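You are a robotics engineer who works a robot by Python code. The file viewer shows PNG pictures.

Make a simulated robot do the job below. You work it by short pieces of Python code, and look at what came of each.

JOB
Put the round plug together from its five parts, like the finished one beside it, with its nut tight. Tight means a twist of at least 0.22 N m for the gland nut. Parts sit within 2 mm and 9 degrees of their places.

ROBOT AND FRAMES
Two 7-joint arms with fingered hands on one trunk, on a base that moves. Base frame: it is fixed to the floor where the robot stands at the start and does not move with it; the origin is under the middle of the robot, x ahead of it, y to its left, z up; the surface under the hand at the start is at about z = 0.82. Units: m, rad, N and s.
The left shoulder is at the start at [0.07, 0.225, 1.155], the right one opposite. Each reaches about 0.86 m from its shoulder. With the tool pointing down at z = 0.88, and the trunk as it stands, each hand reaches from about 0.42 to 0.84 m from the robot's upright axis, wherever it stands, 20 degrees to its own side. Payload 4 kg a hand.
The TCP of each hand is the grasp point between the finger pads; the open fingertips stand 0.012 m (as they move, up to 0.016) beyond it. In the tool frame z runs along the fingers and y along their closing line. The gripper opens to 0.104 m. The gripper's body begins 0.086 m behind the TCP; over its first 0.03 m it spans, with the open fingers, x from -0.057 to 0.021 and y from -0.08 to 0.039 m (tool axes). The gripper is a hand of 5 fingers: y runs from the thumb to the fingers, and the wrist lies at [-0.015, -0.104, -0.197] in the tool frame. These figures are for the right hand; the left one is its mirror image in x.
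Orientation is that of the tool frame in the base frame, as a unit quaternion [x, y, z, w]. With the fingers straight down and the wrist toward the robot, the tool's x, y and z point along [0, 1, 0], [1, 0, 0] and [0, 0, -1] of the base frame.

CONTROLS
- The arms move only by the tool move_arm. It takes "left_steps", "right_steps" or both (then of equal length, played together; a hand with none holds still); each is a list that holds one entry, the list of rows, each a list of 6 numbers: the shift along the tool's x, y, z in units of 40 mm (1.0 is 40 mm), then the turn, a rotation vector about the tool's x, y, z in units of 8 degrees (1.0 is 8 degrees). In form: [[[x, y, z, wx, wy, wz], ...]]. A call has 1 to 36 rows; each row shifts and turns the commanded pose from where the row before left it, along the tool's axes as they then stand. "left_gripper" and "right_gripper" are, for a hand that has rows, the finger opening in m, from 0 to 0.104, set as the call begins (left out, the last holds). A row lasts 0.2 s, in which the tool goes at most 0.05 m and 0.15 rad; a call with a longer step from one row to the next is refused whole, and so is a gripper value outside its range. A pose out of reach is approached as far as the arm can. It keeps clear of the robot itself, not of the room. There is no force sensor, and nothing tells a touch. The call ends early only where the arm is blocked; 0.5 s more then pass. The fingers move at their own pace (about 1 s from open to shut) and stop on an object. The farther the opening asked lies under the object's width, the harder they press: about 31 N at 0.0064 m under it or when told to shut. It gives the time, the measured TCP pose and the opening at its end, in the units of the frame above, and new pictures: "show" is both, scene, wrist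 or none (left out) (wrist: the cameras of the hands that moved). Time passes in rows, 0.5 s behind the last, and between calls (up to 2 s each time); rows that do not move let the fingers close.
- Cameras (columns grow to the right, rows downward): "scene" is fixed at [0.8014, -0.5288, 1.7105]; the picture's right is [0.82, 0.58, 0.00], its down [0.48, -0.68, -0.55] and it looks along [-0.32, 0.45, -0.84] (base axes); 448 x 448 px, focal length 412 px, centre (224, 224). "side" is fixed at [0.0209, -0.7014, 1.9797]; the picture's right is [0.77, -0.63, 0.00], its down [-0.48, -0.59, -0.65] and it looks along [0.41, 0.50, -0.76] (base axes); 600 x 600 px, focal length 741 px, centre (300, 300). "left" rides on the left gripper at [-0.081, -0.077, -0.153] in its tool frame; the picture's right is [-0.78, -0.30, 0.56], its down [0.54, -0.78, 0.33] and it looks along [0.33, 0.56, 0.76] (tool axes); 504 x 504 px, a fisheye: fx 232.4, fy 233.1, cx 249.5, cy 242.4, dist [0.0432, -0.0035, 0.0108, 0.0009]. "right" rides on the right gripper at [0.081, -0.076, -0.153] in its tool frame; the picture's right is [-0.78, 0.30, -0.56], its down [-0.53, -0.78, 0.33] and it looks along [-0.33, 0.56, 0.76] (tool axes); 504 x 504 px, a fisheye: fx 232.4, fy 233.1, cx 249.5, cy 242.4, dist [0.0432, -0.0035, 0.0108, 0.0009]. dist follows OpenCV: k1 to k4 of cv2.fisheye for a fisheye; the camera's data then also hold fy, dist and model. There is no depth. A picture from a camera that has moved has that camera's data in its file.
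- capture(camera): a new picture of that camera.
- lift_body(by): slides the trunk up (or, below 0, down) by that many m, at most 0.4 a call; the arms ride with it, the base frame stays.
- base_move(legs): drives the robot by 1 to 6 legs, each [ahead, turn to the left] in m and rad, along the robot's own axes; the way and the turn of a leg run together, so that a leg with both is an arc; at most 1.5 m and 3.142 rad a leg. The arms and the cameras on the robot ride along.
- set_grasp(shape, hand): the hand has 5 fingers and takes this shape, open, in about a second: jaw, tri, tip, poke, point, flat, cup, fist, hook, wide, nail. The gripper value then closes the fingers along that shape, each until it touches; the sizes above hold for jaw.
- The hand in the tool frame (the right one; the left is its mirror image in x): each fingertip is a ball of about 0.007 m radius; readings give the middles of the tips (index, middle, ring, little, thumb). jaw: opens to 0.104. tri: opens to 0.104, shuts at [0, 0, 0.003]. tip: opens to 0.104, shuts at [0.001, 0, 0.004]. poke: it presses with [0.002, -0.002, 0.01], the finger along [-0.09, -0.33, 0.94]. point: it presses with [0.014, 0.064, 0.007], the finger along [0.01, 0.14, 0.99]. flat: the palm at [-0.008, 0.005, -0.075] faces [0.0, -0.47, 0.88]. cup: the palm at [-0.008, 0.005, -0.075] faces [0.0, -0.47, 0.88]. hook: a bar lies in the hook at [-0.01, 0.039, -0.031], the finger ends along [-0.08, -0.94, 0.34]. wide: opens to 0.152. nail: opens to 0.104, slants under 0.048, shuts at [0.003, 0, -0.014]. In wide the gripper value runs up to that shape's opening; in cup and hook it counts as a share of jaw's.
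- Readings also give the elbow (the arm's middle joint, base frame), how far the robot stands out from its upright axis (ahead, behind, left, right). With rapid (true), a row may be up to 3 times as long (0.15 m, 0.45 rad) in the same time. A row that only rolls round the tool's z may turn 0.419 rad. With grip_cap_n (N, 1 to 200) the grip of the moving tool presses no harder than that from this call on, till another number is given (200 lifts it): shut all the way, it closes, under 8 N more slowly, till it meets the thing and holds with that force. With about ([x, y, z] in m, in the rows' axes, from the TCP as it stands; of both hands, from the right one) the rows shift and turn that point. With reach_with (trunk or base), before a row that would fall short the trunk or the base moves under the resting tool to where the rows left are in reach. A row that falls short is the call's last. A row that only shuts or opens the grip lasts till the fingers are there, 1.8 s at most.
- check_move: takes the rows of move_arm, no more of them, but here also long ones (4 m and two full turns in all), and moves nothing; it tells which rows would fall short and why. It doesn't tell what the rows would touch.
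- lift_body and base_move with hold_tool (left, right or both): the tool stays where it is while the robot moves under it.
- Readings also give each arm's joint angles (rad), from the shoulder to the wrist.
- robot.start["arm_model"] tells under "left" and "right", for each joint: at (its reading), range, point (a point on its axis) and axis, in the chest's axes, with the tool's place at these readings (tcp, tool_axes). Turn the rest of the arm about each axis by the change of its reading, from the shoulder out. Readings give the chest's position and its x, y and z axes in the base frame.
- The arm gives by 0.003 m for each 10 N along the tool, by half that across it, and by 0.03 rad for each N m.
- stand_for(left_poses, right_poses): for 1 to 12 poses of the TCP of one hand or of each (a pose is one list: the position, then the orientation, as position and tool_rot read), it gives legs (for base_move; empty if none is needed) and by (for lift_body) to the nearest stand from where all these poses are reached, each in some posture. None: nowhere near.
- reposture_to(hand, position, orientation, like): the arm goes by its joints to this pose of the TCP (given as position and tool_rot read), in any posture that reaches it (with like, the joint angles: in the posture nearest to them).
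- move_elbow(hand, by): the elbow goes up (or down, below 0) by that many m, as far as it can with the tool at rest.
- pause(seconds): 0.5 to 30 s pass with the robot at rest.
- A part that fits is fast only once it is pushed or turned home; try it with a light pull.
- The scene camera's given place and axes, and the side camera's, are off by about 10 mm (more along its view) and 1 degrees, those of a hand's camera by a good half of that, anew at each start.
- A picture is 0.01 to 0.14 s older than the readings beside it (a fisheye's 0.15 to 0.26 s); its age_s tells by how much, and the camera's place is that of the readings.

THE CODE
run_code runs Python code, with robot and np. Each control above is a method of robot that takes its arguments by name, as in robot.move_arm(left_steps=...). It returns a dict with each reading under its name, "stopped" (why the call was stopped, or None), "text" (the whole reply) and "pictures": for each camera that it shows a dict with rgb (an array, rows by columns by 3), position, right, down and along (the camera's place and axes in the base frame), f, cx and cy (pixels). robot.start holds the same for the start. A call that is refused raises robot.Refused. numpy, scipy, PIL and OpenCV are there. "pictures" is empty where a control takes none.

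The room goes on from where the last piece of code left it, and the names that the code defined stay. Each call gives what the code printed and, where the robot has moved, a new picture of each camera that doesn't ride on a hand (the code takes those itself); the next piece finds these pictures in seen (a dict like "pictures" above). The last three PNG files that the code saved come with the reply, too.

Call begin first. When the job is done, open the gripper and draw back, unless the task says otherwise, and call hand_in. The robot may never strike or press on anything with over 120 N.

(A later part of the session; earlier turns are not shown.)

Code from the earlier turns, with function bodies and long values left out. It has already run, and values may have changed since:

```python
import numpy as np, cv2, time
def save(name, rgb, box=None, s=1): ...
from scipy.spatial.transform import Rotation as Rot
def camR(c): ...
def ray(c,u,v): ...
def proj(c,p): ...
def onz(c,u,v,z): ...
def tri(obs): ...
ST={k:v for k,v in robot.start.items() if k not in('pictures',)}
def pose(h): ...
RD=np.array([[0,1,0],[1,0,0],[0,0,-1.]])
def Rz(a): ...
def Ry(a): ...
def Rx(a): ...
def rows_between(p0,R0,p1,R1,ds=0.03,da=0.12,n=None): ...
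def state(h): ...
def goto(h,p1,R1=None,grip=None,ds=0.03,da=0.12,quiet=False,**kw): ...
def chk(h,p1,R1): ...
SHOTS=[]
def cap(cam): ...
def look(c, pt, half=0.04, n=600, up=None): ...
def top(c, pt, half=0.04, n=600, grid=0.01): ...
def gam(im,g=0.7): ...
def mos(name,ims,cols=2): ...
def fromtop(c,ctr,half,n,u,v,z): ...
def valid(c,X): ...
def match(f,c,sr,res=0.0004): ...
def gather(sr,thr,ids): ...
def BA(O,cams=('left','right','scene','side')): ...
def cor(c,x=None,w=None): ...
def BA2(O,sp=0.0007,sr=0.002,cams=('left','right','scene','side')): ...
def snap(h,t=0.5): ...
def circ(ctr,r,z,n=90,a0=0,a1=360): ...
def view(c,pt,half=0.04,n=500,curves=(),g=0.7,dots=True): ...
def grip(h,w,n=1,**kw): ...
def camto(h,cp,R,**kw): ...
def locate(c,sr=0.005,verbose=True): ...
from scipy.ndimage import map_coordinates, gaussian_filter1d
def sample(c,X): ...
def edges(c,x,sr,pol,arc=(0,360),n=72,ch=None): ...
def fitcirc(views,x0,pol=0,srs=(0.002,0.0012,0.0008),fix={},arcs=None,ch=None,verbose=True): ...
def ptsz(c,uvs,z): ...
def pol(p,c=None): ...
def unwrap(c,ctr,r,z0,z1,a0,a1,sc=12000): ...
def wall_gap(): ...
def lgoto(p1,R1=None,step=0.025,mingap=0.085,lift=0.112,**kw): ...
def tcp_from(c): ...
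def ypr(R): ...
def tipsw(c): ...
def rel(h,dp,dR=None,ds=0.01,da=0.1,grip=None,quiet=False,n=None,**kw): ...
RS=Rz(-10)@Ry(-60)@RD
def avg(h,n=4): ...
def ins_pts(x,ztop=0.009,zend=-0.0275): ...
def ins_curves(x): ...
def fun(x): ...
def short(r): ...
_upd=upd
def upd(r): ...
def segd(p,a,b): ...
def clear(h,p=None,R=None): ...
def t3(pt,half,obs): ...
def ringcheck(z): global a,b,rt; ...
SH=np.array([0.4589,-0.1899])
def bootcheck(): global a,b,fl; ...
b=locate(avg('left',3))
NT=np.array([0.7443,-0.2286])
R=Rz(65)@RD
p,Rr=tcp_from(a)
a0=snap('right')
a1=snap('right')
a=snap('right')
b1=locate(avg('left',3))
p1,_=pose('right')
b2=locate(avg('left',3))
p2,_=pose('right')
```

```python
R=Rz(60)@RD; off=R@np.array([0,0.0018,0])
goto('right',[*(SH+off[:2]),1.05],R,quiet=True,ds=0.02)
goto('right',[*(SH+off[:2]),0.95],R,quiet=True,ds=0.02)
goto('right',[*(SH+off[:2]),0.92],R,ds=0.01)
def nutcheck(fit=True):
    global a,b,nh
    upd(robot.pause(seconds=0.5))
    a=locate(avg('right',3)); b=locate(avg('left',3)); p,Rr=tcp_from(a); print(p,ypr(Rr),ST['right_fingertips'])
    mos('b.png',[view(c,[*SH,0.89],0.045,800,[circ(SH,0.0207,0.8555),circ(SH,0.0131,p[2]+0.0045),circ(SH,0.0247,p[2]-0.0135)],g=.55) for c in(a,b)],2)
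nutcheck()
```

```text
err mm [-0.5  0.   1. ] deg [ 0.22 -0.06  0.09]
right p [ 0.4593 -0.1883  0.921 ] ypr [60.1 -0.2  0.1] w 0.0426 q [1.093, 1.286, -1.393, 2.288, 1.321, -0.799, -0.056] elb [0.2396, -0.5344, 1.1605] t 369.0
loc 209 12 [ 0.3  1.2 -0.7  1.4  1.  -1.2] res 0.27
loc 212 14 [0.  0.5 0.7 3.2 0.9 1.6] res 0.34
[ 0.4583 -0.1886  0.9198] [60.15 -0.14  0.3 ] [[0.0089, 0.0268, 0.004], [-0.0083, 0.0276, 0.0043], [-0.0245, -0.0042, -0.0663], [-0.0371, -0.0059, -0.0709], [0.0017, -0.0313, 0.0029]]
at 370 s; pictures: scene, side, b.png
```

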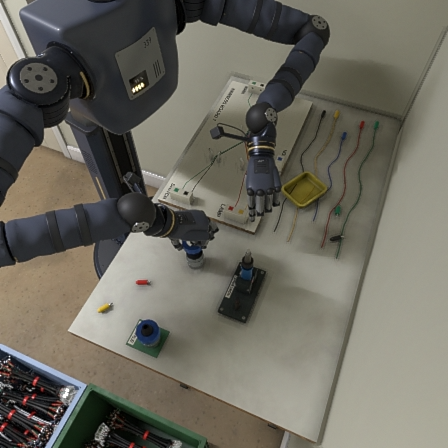

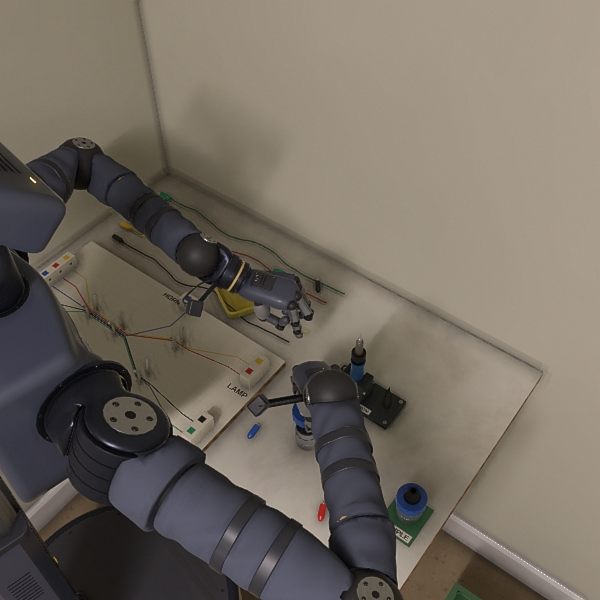

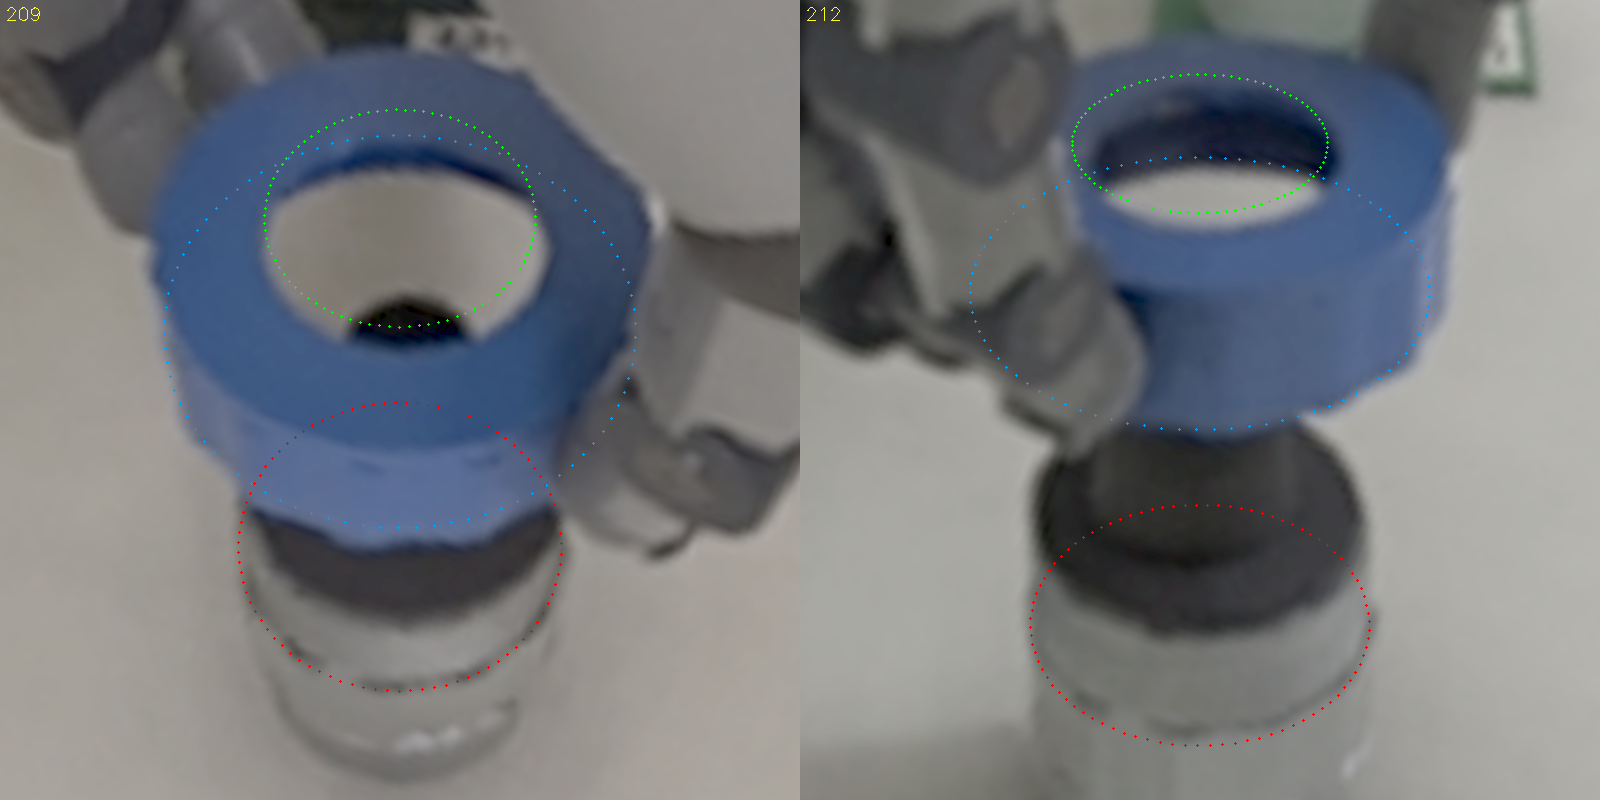

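```python
rel('right',[0.0013,0.0005,0],quiet=True)
rel('right',[0,0,-0.028],ds=0.005)
def nutcheck():
    global a,b,nh
    upd(robot.pause(seconds=0.5))
    a=locate(avg('right',3)); b=locate(avg('left',3)); p,Rr=tcp_from(a); print(p,ypr(Rr),ST['right_fingertips'])
    mos('b.png',[view(c,[*SH,0.875],0.04,800,[circ(SH,0.0207,0.8555),circ(SH,0.0131,p[2]+0.002),circ(SH,0.0247,p[2]-0.0155)],g=.55) for c in(a,b)],2)
nutcheck()
```

```text
right p [ 0.4619 -0.1879  0.8907] ypr [60.1 -0.2  0.1] w 0.0427 q [1.033, 1.26, -1.422, 2.248, 1.253, -0.745, -0.061] elb [0.2436, -0.533, 1.1509] t 371.6
loc 215 13 [-0.4  0.6 -0.7  1.2  0.3 -2.1] res 0.17
loc 218 13 [-0.1  0.5  0.7  3.   1.   1.6] res 0.35
[ 0.4603 -0.1881  0.8916] [60.05 -0.02  0.25] [[0.0089, 0.0268, 0.004], [-0.0094, 0.0259, 0.0039], [-0.0245, -0.0042, -0.0663], [-0.0371, -0.0059, -0.0709], [0.0003, -0.0312, 0.0033]]
at 372 s; pictures: scene, side, b.png
```

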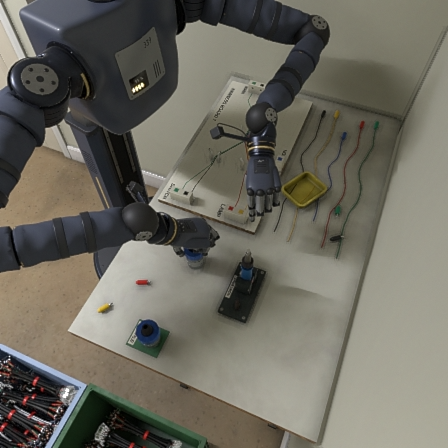

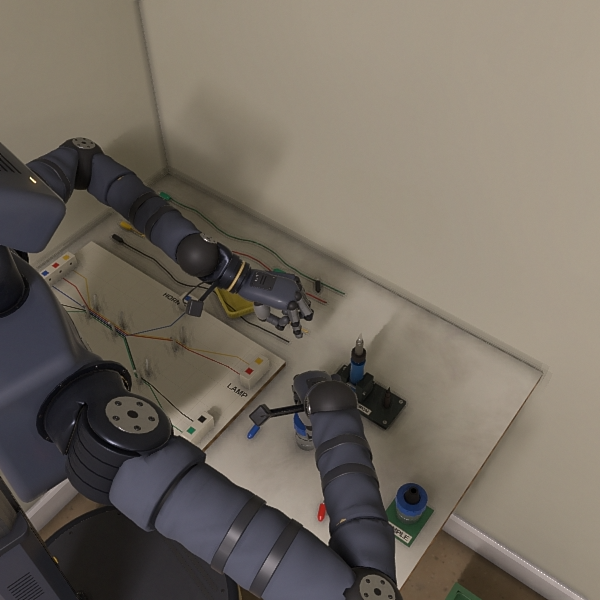

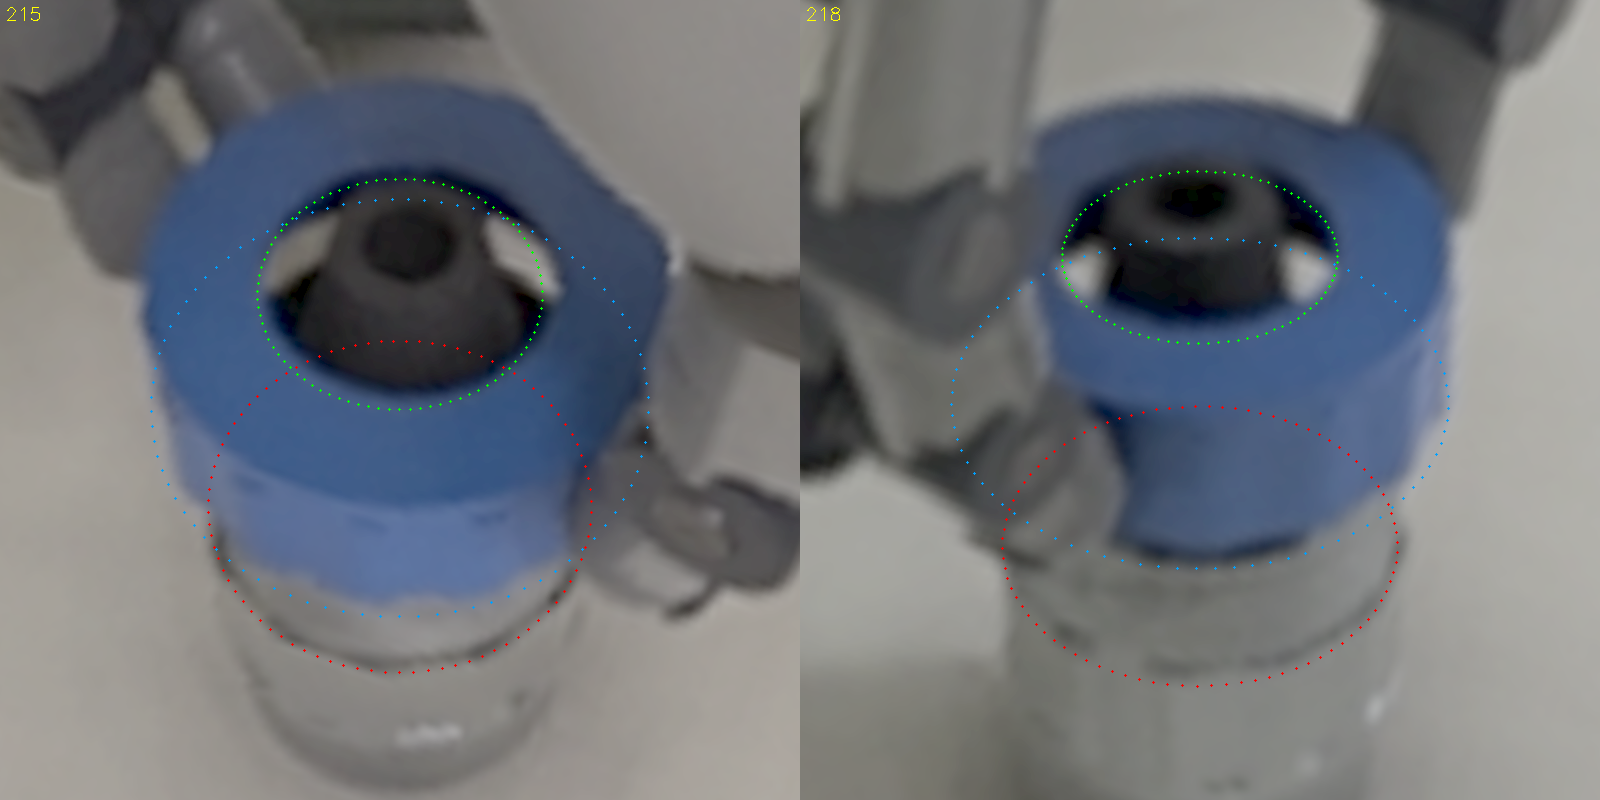

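```python
rel('right',[-0.0006,0.0003,0],quiet=True)
wL=b['w'].copy()
def nutz(c,z0,ctr=None):
    # height of the nut's top from its far outer edge, as seen in the (resting) left camera
    ctr=SH if ctr is None else ctr
    cc=cor(c); az=np.degrees(np.arctan2(*(ctr-cc['position'][:2])[::-1])); out=[]
    for ang in np.radians(az+np.arange(-20,21,5)):
        zs=np.arange(z0-0.008,z0+0.008,0.0001)
        I=sample(cc,np.c_[np.full(len(zs),ctr[0]+0.0245*np.cos(ang)),np.full(len(zs),ctr[1]+0.0245*np.sin(ang)),zs])
        g=gaussian_filter1d(I[:,0]-I[:,2],5,order=1); out.append(zs[g.argmax()])
    return np.median(out)
ims=[]; z=nutz(b,0.894); print('nut top',z)
for k in range(4):
    rel('right',[0,0,-0.002],ds=0.001,quiet=True); c=snap('left'); c['w']=wL; z=nutz(c,z-0.001)
    print('tcp',ST['right_position'],'nut top %.4f'%z,ST['right_fingertips'][0],ST['right_fingertips'][4])
    ims.append(view(c,[*SH,0.875],0.04,500,[circ(SH,0.0207,0.8555)],g=.55))
mos('b.png',ims,2)
```

```text
nut top 0.894899999999999
tcp [0.4607, -0.1887, 0.889] nut top 0.8923 [0.0089, 0.0268, 0.004] [0.0003, -0.0312, 0.0033]
tcp [0.4608, -0.1873, 0.8879] nut top 0.8905 [0.0089, 0.0268, 0.004] [0.0003, -0.0312, 0.0033]
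tcp [0.46, -0.1875, 0.8856] nut top 0.8893 [0.0089, 0.0268, 0.004] [0.0003, -0.0312, 0.0033]
tcp [0.4606, -0.1869, 0.8829] nut top 0.8867 [0.0082, 0.0257, 0.0037] [-0.0011, -0.0322, 0.0034]
at 378 s; pictures: scene, side, b.png
```

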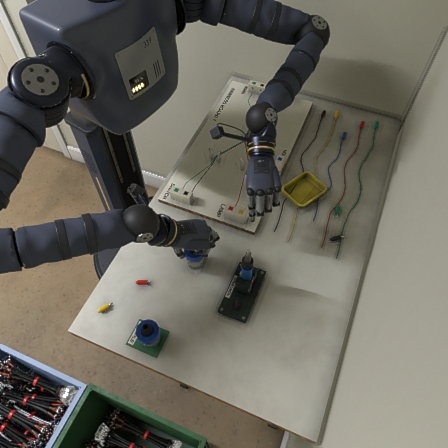

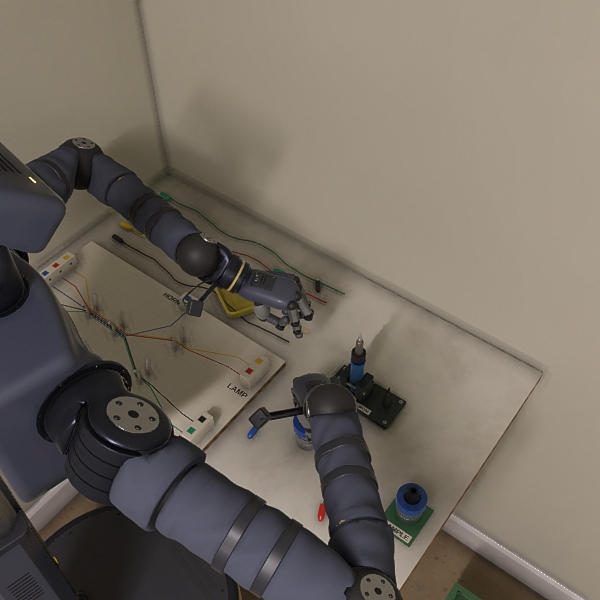

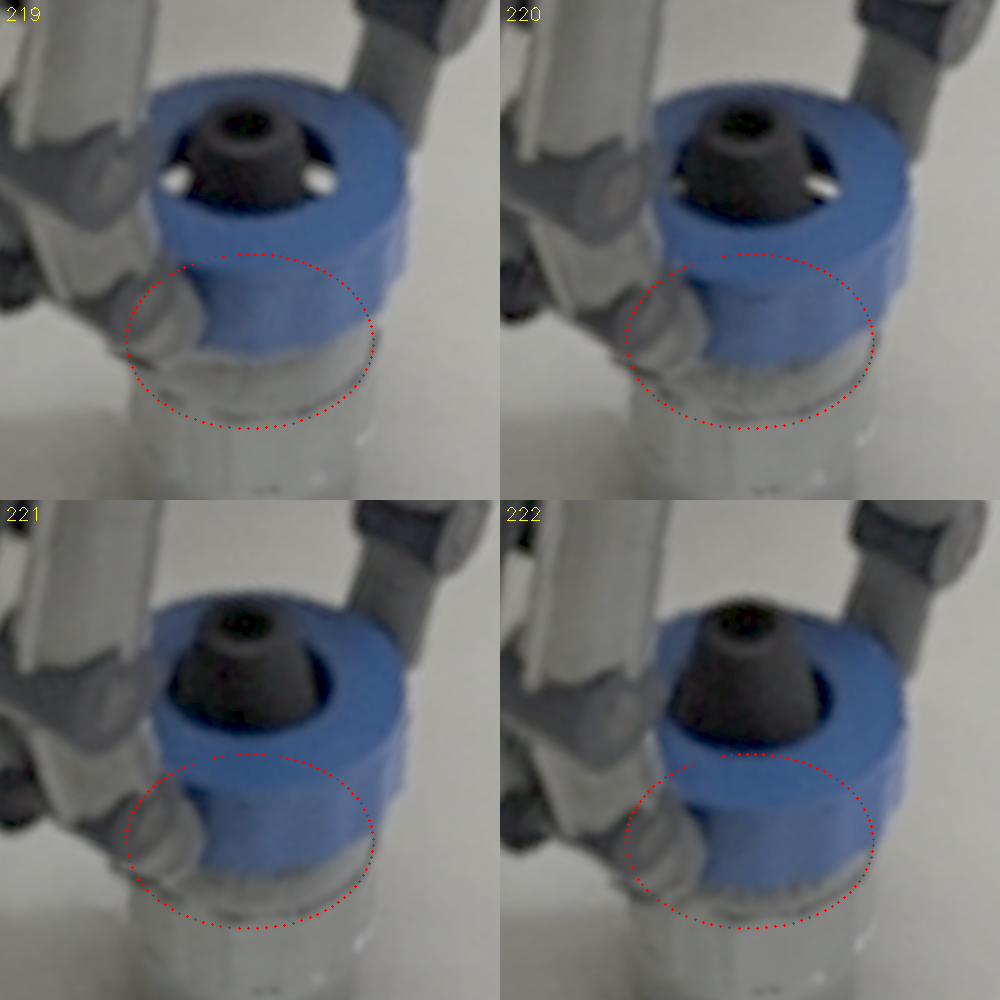

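```python
ims=[]
for k in range(5):
    rel('right',[0,0,-0.0015],ds=0.00075,quiet=True); c=snap('left'); c['w']=wL; z1=nutz(c,z-0.001)
    print('tcp',ST['right_position'],'nut top %.4f'%z1,ST['right_fingertips'][0],ST['right_fingertips'][4])
    ims.append(view(c,[*SH,0.875],0.04,500,[circ(SH,0.0207,0.8555)],g=.55))
    d=z-z1; z=z1
    if d<0.0006: break
mos('b.png',ims,3)
```

```text
tcp [0.4603, -0.1869, 0.8805] nut top 0.8858 [0.0078, 0.0266, 0.0038] [0.0008, -0.0318, 0.0032]
tcp [0.4593, -0.1872, 0.8811] nut top 0.8861 [0.0078, 0.0266, 0.0038] [0.0008, -0.0318, 0.0032]
at 381 s; pictures: scene, side, b.png
```

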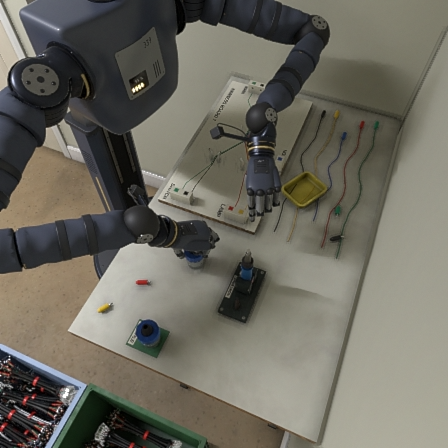

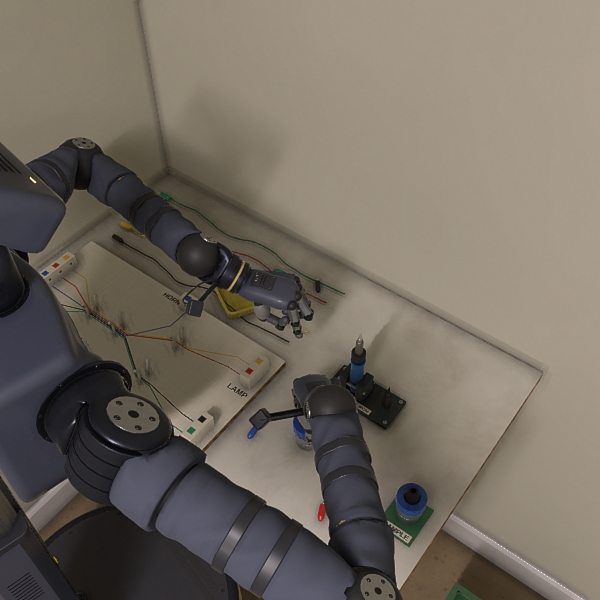

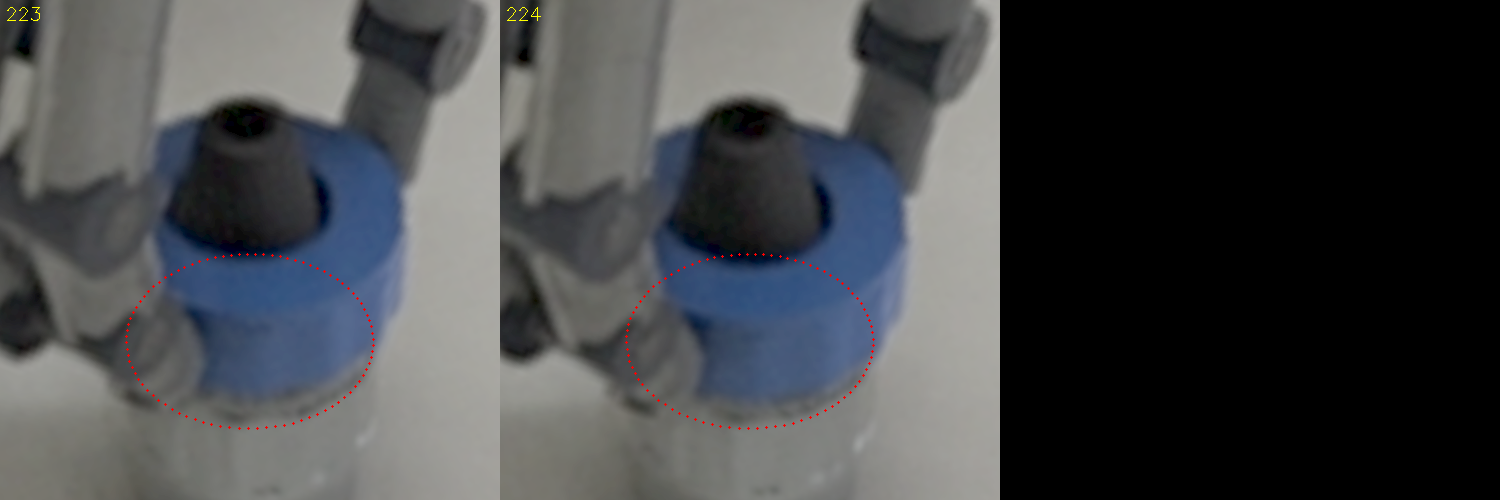

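```python
def nutb(c,z0,ctr=None,rng=range(-5,31,3)):
    ctr=SH if ctr is None else ctr
    cc=cor(c); az=np.degrees(np.arctan2(*(cc['position'][:2]-ctr)[::-1])); out=[]
    for ang in np.radians(az+np.array(list(rng))):
        zs=np.arange(z0-0.008,z0+0.008,0.0001)
        I=sample(cc,np.c_[np.full(len(zs),ctr[0]+0.0245*np.cos(ang)),np.full(len(zs),ctr[1]+0.0245*np.sin(ang)),zs])
        g=gaussian_filter1d(I[:,2]-I[:,0],5,order=1); out.append(zs[g.argmax()])
    return np.mean(out)
for i in range(219,225): print(i,'%.4f'%nutb(SHOTS[i],0.87))
z=nutb(SHOTS[224],0.866); ims=[]
for k in range(4):
    rel('right',[0,0,-0.0015],ds=0.00075,quiet=True); c=snap('left'); c['w']=wL; z1=nutb(c,z-0.001)
    print('tcp',ST['right_position'],'nut bottom %.4f'%z1,ST['right_fingertips'][0],ST['right_fingertips'][4])
    ims.append(view(c,[*SH,0.875],0.04,500,[circ(SH,0.0207,0.8555)],g=.55))
    d=z-z1; z=z1
    if d<0.0006: break
mos('b.png',ims,2)
```

```text
219 0.8758
220 0.8734
221 0.8719
222 0.8687
223 0.8675
224 0.8661
tcp [0.4604, -0.188, 0.8778] nut bottom 0.8648 [0.0078, 0.0266, 0.0038] [-0.0001, -0.0326, 0.0033]
tcp [0.4604, -0.1872, 0.8783] nut bottom 0.8653 [0.0082, 0.0255, 0.0039] [-0.0001, -0.0326, 0.0033]
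at 383 s; pictures: scene, side, b.png
```

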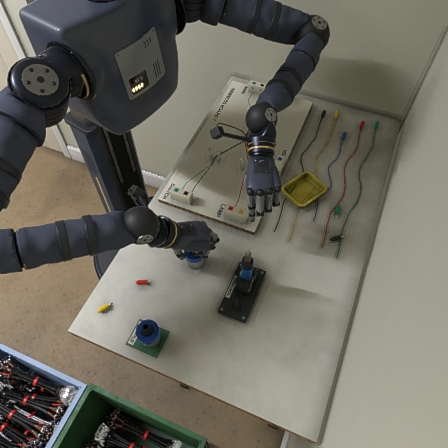

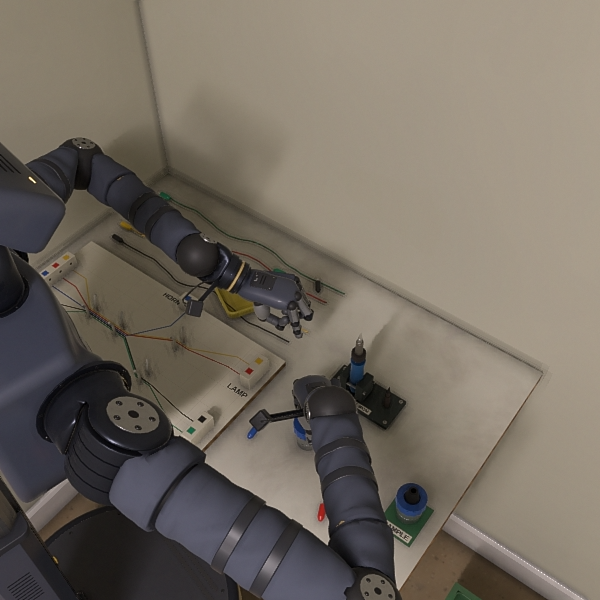

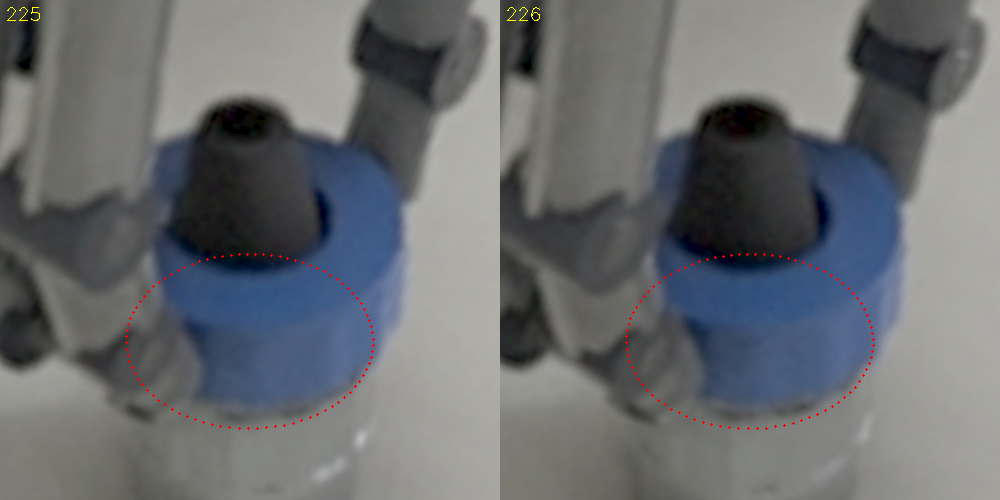

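```python
def twist(h,deg,ctr,dz=0.0,step=10,**kw):
    # turn clockwise (seen from above) by deg about the vertical through ctr
    p,R=pose(h); n=int(np.ceil(abs(deg)/step)); ab=R.T@(np.array([ctr[0],ctr[1],p[2]])-p)
    ax=R.T@np.array([0,0,-1.])
    row=list(ax*(-dz)/n/0.04)+list(ax*deg/n/8)
    return upd(robot.move_arm(**{h+'_steps':[[[float(x) for x in row]]*n]},about=[float(x) for x in ab],**kw))
c0=SHOTS[226]
p,R=pose('right'); ctr=(p+R@np.array([0,-0.0022,0]))[:2]; print(ctr)
r=twist('right',70,ctr,step=7); state('right')
c=snap('left'); c['w']=wL; print('%.4f'%nutb(c,0.865))
mos('b.png',[view(x,[*SH,0.86],0.045,750,[circ(SH,0.0207,0.8555)],g=.7) for x in(c0,c)],2)
```

```text
[ 0.4593 -0.1891]
right p [ 0.4612 -0.1914  0.8795] ypr [-10.4  -0.2   0.1] w 0.0419 q [0.749, 0.979, -1.285, 2.447, 0.321, -1.614, 1.527] elb [0.2797, -0.489, 1.0694] t 385.6
0.8658
at 386 s; pictures: scene, side, b.png
```

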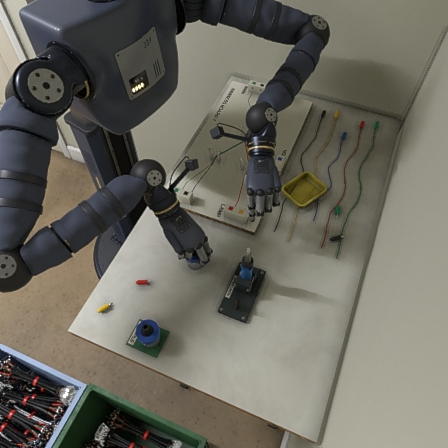

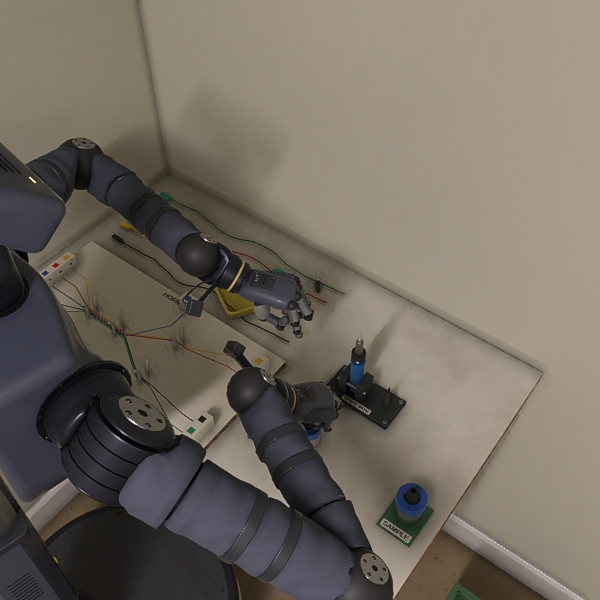

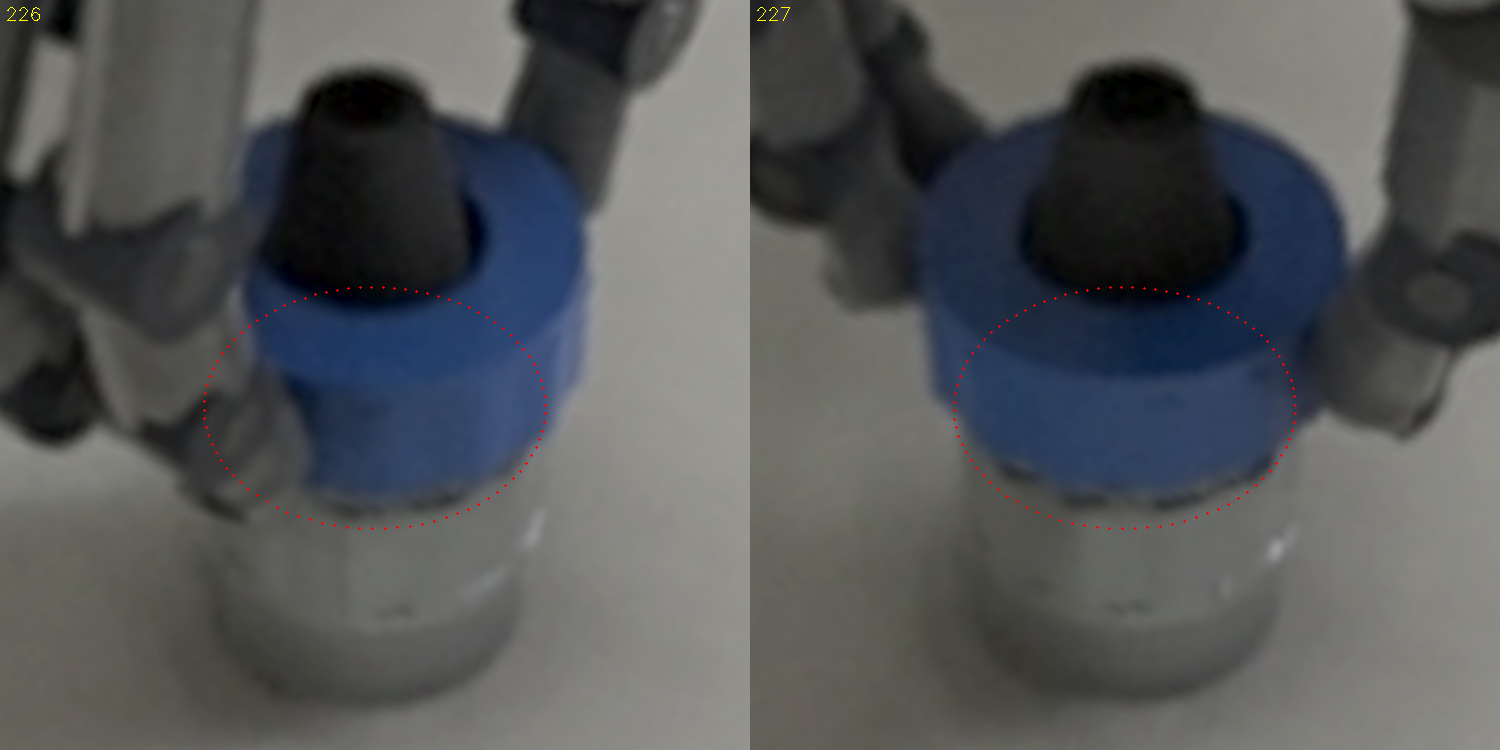

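```python
rel('right',[0,0,0.001],quiet=True)
grip('right',0.0,n=2,grip_cap_n=2); grip('right',0.064)
rel('right',[0,0,0.05],ds=0.01,quiet=True)
a=locate(snap('right')); b=locate(cap('left'))
nh=fitcirc([a,b],[*SH,0.883,0.0131],ch=(-1,0,1),arcs=[(40,230),(10,200)])
mos('b.png',[view(x,[*SH,0.87],0.045,750,[circ(nh,nh[3],nh[2])],g=.6) for x in(a,b)],2)
def RL(h,th):
    h,th=np.radians(h),np.radians(th)
    z=np.array([np.cos(h)*np.cos(th),np.sin(h)*np.cos(th),-np.sin(th)]); y=np.array([-np.sin(h),np.cos(h),0]); return np.stack([np.cross(y,z),y,z],1)
def P7(p,R): return [float(x) for x in list(p)+list(Rot.from_matrix(R).as_quat())]
goto('right',[0.46,-0.30,1.0],Rz(40)@RD,quiet=True)
for h in(-60,-75,-90):
    print(h,robot.stand_for(left_poses=[P7([*SH,0.84],RL(h,35))],right_poses=[P7([*SH,0.875],Rz(y)@RD) for y in(50,90,130)])['text'])
    print(chk('left',[*SH,0.90],RL(h,35))[:300])
```

```text
loc 228 10 [-1.  -0.7 -0.5 -1.   1.7  0.1] res 0.23
loc 229 13 [-0.   0.5  0.6  2.8  0.6  2. ] res 0.38
circle mm [ 458.34 -191.5   882.03   13.15] res [0.09, 0.1]
!! right hand out of reach, approached as far as the arm can: row 1 (row 1: joint 4 at its end (1 is at the shoulder); short by 0.017 m and 0.105 rad)
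-60 legs: []
by: 0.0
every row is in reach
left fingertips at the last pose, as now bent (base frame): [[0.462, -0.192, 0.901], [0.436, -0.152, 0.92], [0.424, -0.14, 0.911], [0.418, -0.131, 0.905], [0.443, -0.164, 0.928]]
-75 legs: []
by: 0.0
every row is in reach
left fingertips at the last pose, as now bent (base frame): [[0.461, -0.192, 0.901], [0.446, -0.147, 0.92], [0.438, -0.133, 0.911], [0.434, -0.121, 0.905], [0.449, -0.16, 0.929]]
-90 legs: []
by: 0.0
every row is in reach
left fingertips at the last pose, as now bent (base frame): [[0.46, -0.192, 0.901], [0.457, -0.145, 0.92], [0.453, -0.129, 0.911], [0.452, -0.117, 0.905], [0.457, -0.158, 0.928]]
at 391 s; pictures: scene, side, b.png
```

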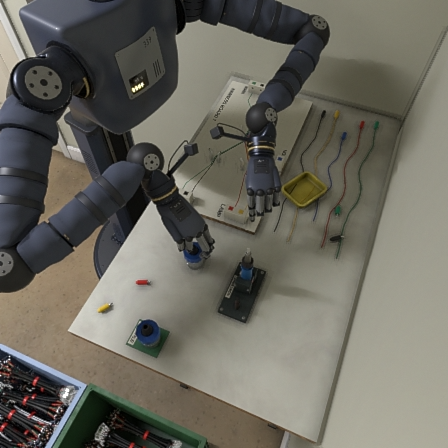

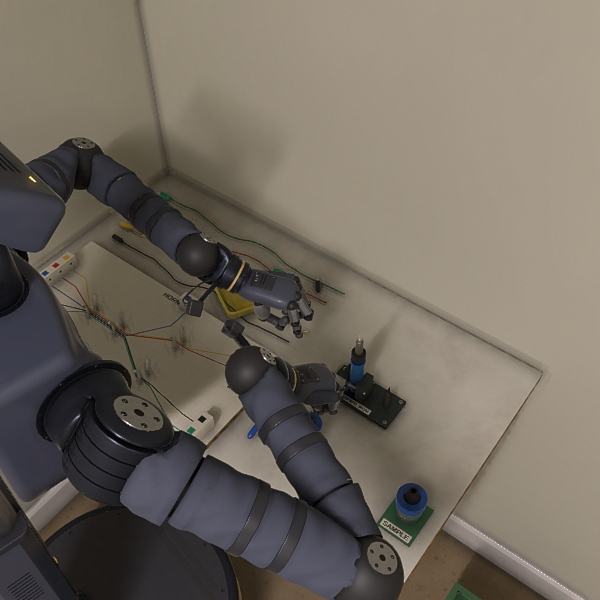

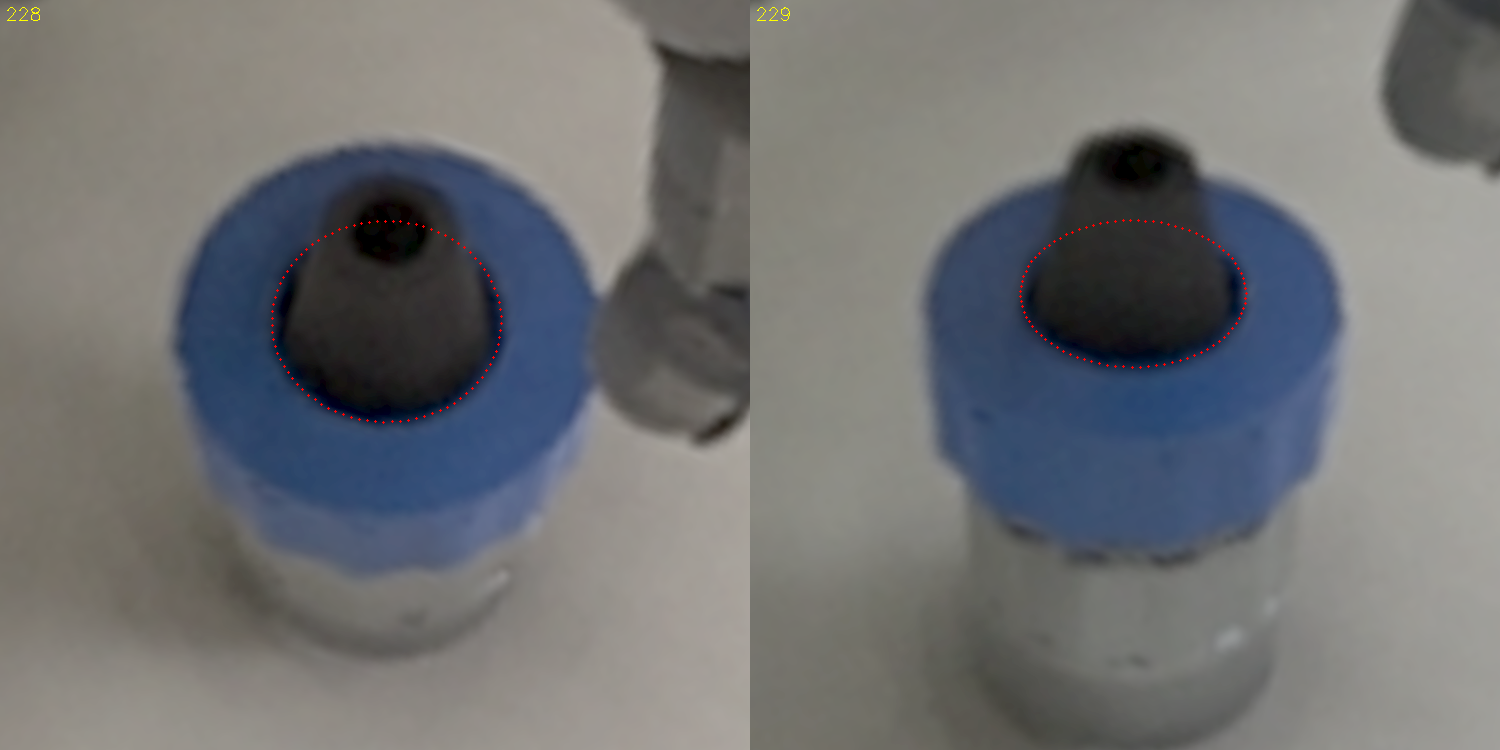

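```python
SH=np.array([0.4584,-0.1912])
r=upd(robot.base_move(legs=[[-0.05,0]],hold_tool='both')); print(ST['robot x, y, heading'],wall_gap())
goto('right',[0.46,-0.22,0.98],Rz(0)@RD,quiet=True)
goto('right',[0.47,-0.33,1.02],RD,quiet=True)
goto('right',[0.45,-0.33,1.02],RS,quiet=True)
goto('right',[0.43,-0.31,0.92],RS,ds=0.02)
goto('left',[0.48,-0.08,0.99],quiet=True); print(wall_gap())
upd(robot.set_grasp(shape='tip',hand='left')); grip('left',0.06)
goto('left',[0.48,-0.15,0.97],RL(-75,35)); print(wall_gap(),clear('left'))
b=snap('right'); p,R=pose('left')
save('a.png',b['rgb'],None,2)
ax=[np.array([p+t*np.array([np.cos(np.radians(105)),np.sin(np.radians(105)),0])+[0,0,dz] for t in np.arange(0,0.15,0.005)]) for dz in(0,-0.02)]
mos('b.png',[view(b,p+[-0.015,0.05,0],0.09,1000,ax,g=.6)],1)
```

```text
[0.0183, -0.0018, -0.0] 0.1385689
!! right hand out of reach, approached as far as the arm can: row 4 (row 4: joint 4 at its end (1 is at the shoulder); short by 0.003 m and 0.105 rad)
!! right hand out of reach, approached as far as the arm can: row 1 (row 1: joint 4 at its end (1 is at the shoulder); short by 0.017 m and 0.105 rad)
err mm [ 34.6 -22.7 100.1] deg [ 3.67 38.97  5.85]
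right p [ 0.4646 -0.3327  1.0201] ypr [ -3.2 -20.9  -1.1] w 0.0647 q [0.829, 1.663, -1.059, 2.512, 0.41, -0.953, 1.368] elb [0.0892, -0.5547, 1.2283] t 398.0
0.13947460000000006
err mm [-0.4 -0.5 -0.6] deg [ 0.12  0.22 -0.18]
left p [ 0.4796 -0.1505  0.9694] ypr [ 14.8   0.2 -54.8] w 0.0605 q [0.635, 0.195, -1.185, 2.04, -0.07, -1.258, 2.004] elb [0.2904, 0.2708, 0.9558] t 404.2
0.23412840000000001 {'fore': np.float64(0.261), 'hand': np.float64(0.087), 'cam': np.float64(0.22), 'wall': 0.307}
at 405 s; pictures: scene, side, a.png, b.png
```

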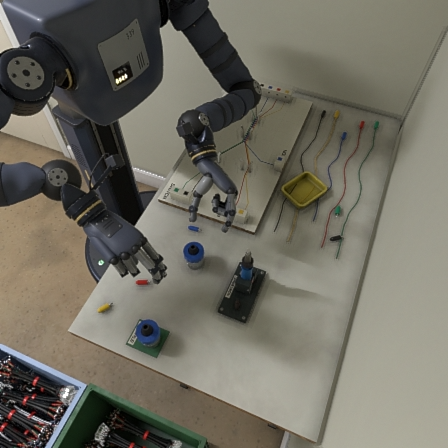

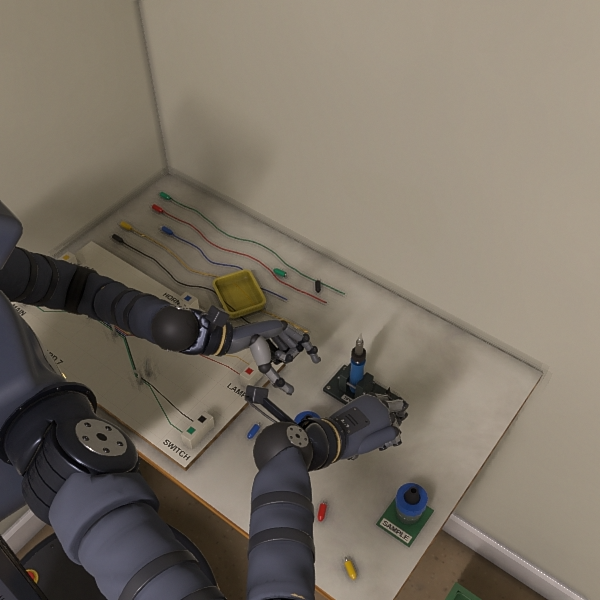

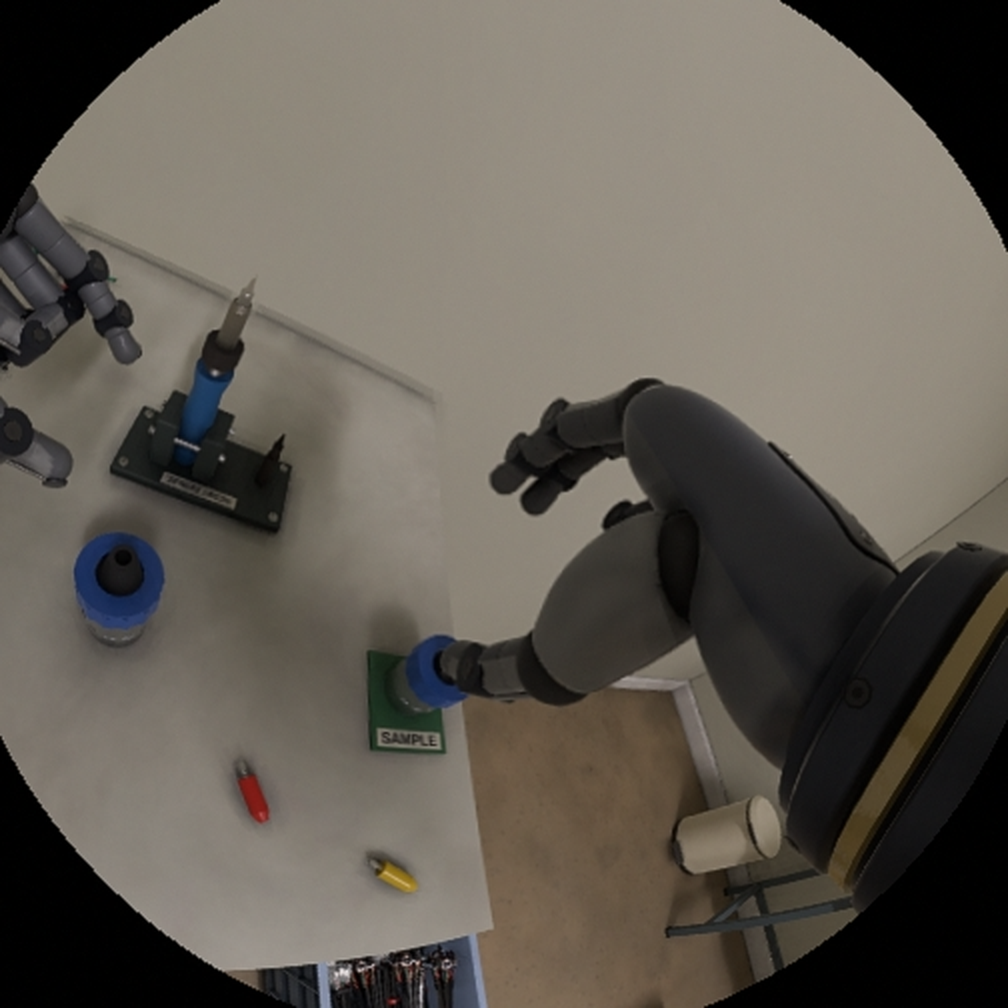

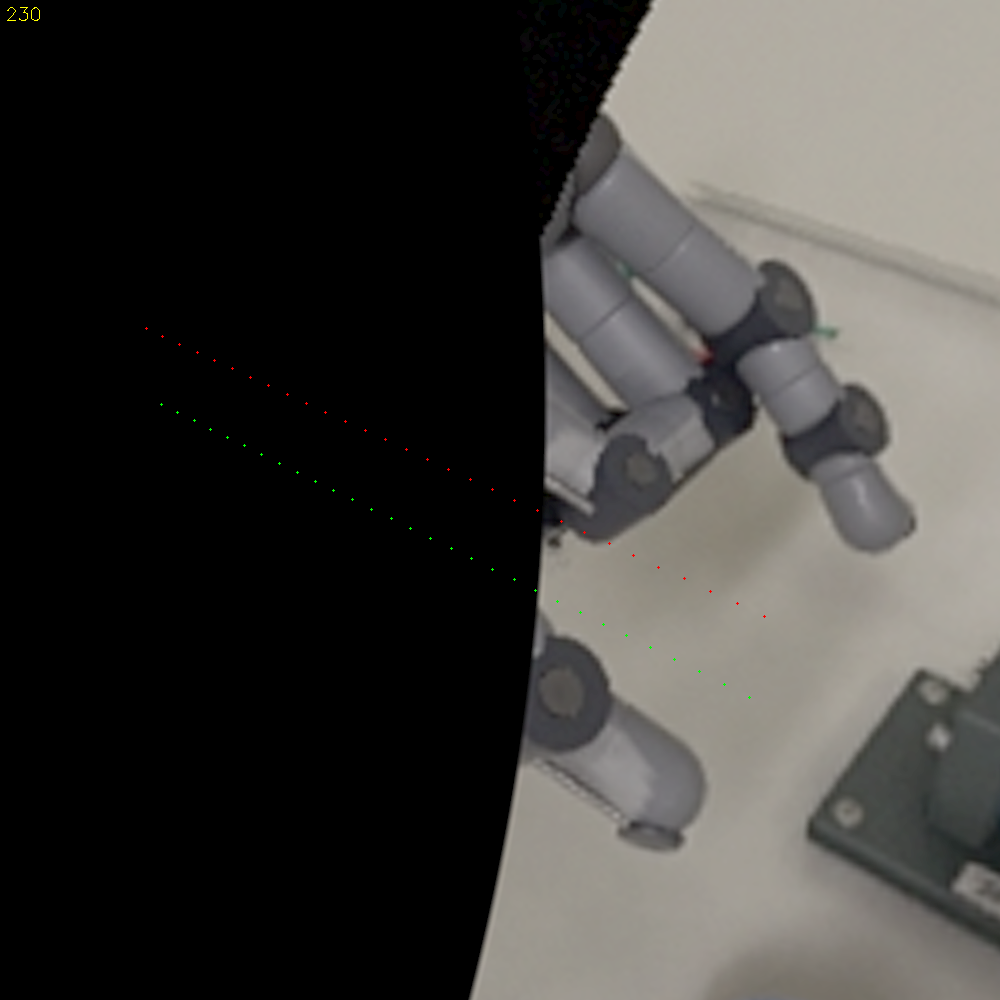

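```python
def upd(r):
    _upd(r)
    bad=[l for l in r['text'].split('\n') if 'short by' in l or 'stopped in' in l]
    if bad: print('!!',bad); raise RuntimeError('fell short')
    return r
r=upd(robot.lift_body(by=0.12,hold_tool='both')); state('left'); state('right')
goto('right',[0.46,-0.335,1.0],RS,quiet=True)
goto('right',[0.43,-0.31,0.94],RS,ds=0.02)
b=snap('right'); p,R=pose('left')
ax=[np.array([p+t*np.array([np.cos(np.radians(105)),np.sin(np.radians(105)),0])+[0,0,dz] for t in np.arange(0,0.15,0.005)]) for dz in(0,-0.02)]
mos('b.png',[view(b,p+[-0.015,0.05,0],0.09,1000,ax,g=.6)],1)
```

```text
left p [ 0.4788 -0.1505  0.9698] ypr [ 14.7   0.  -54.8] w 0.0605 q [0.475, 0.234, -1.26, 1.799, -0.295, -0.942, 2.131] elb [0.2438, 0.284, 1.044] t 407.1
right p [ 0.4644 -0.3329  1.0198] ypr [ -3.1 -21.   -1.2] w 0.0647 q [0.661, 1.496, -1.325, 2.346, -0.131, -0.913, 1.658] elb [0.1223, -0.5549, 1.299] t 407.1
err mm [ 1.6 -0.9  0.4] deg [ 0.03 -0.38 -0.18]
right p [ 0.4316 -0.3109  0.9404] ypr [-10.4 -60.4   0.2] w 0.0647 q [0.274, 1.061, -1.536, 1.902, -1.335, -1.576, 2.264] elb [0.1398, -0.5052, 1.1573] t 409.8
at 410 s; pictures: scene, side, b.png
```

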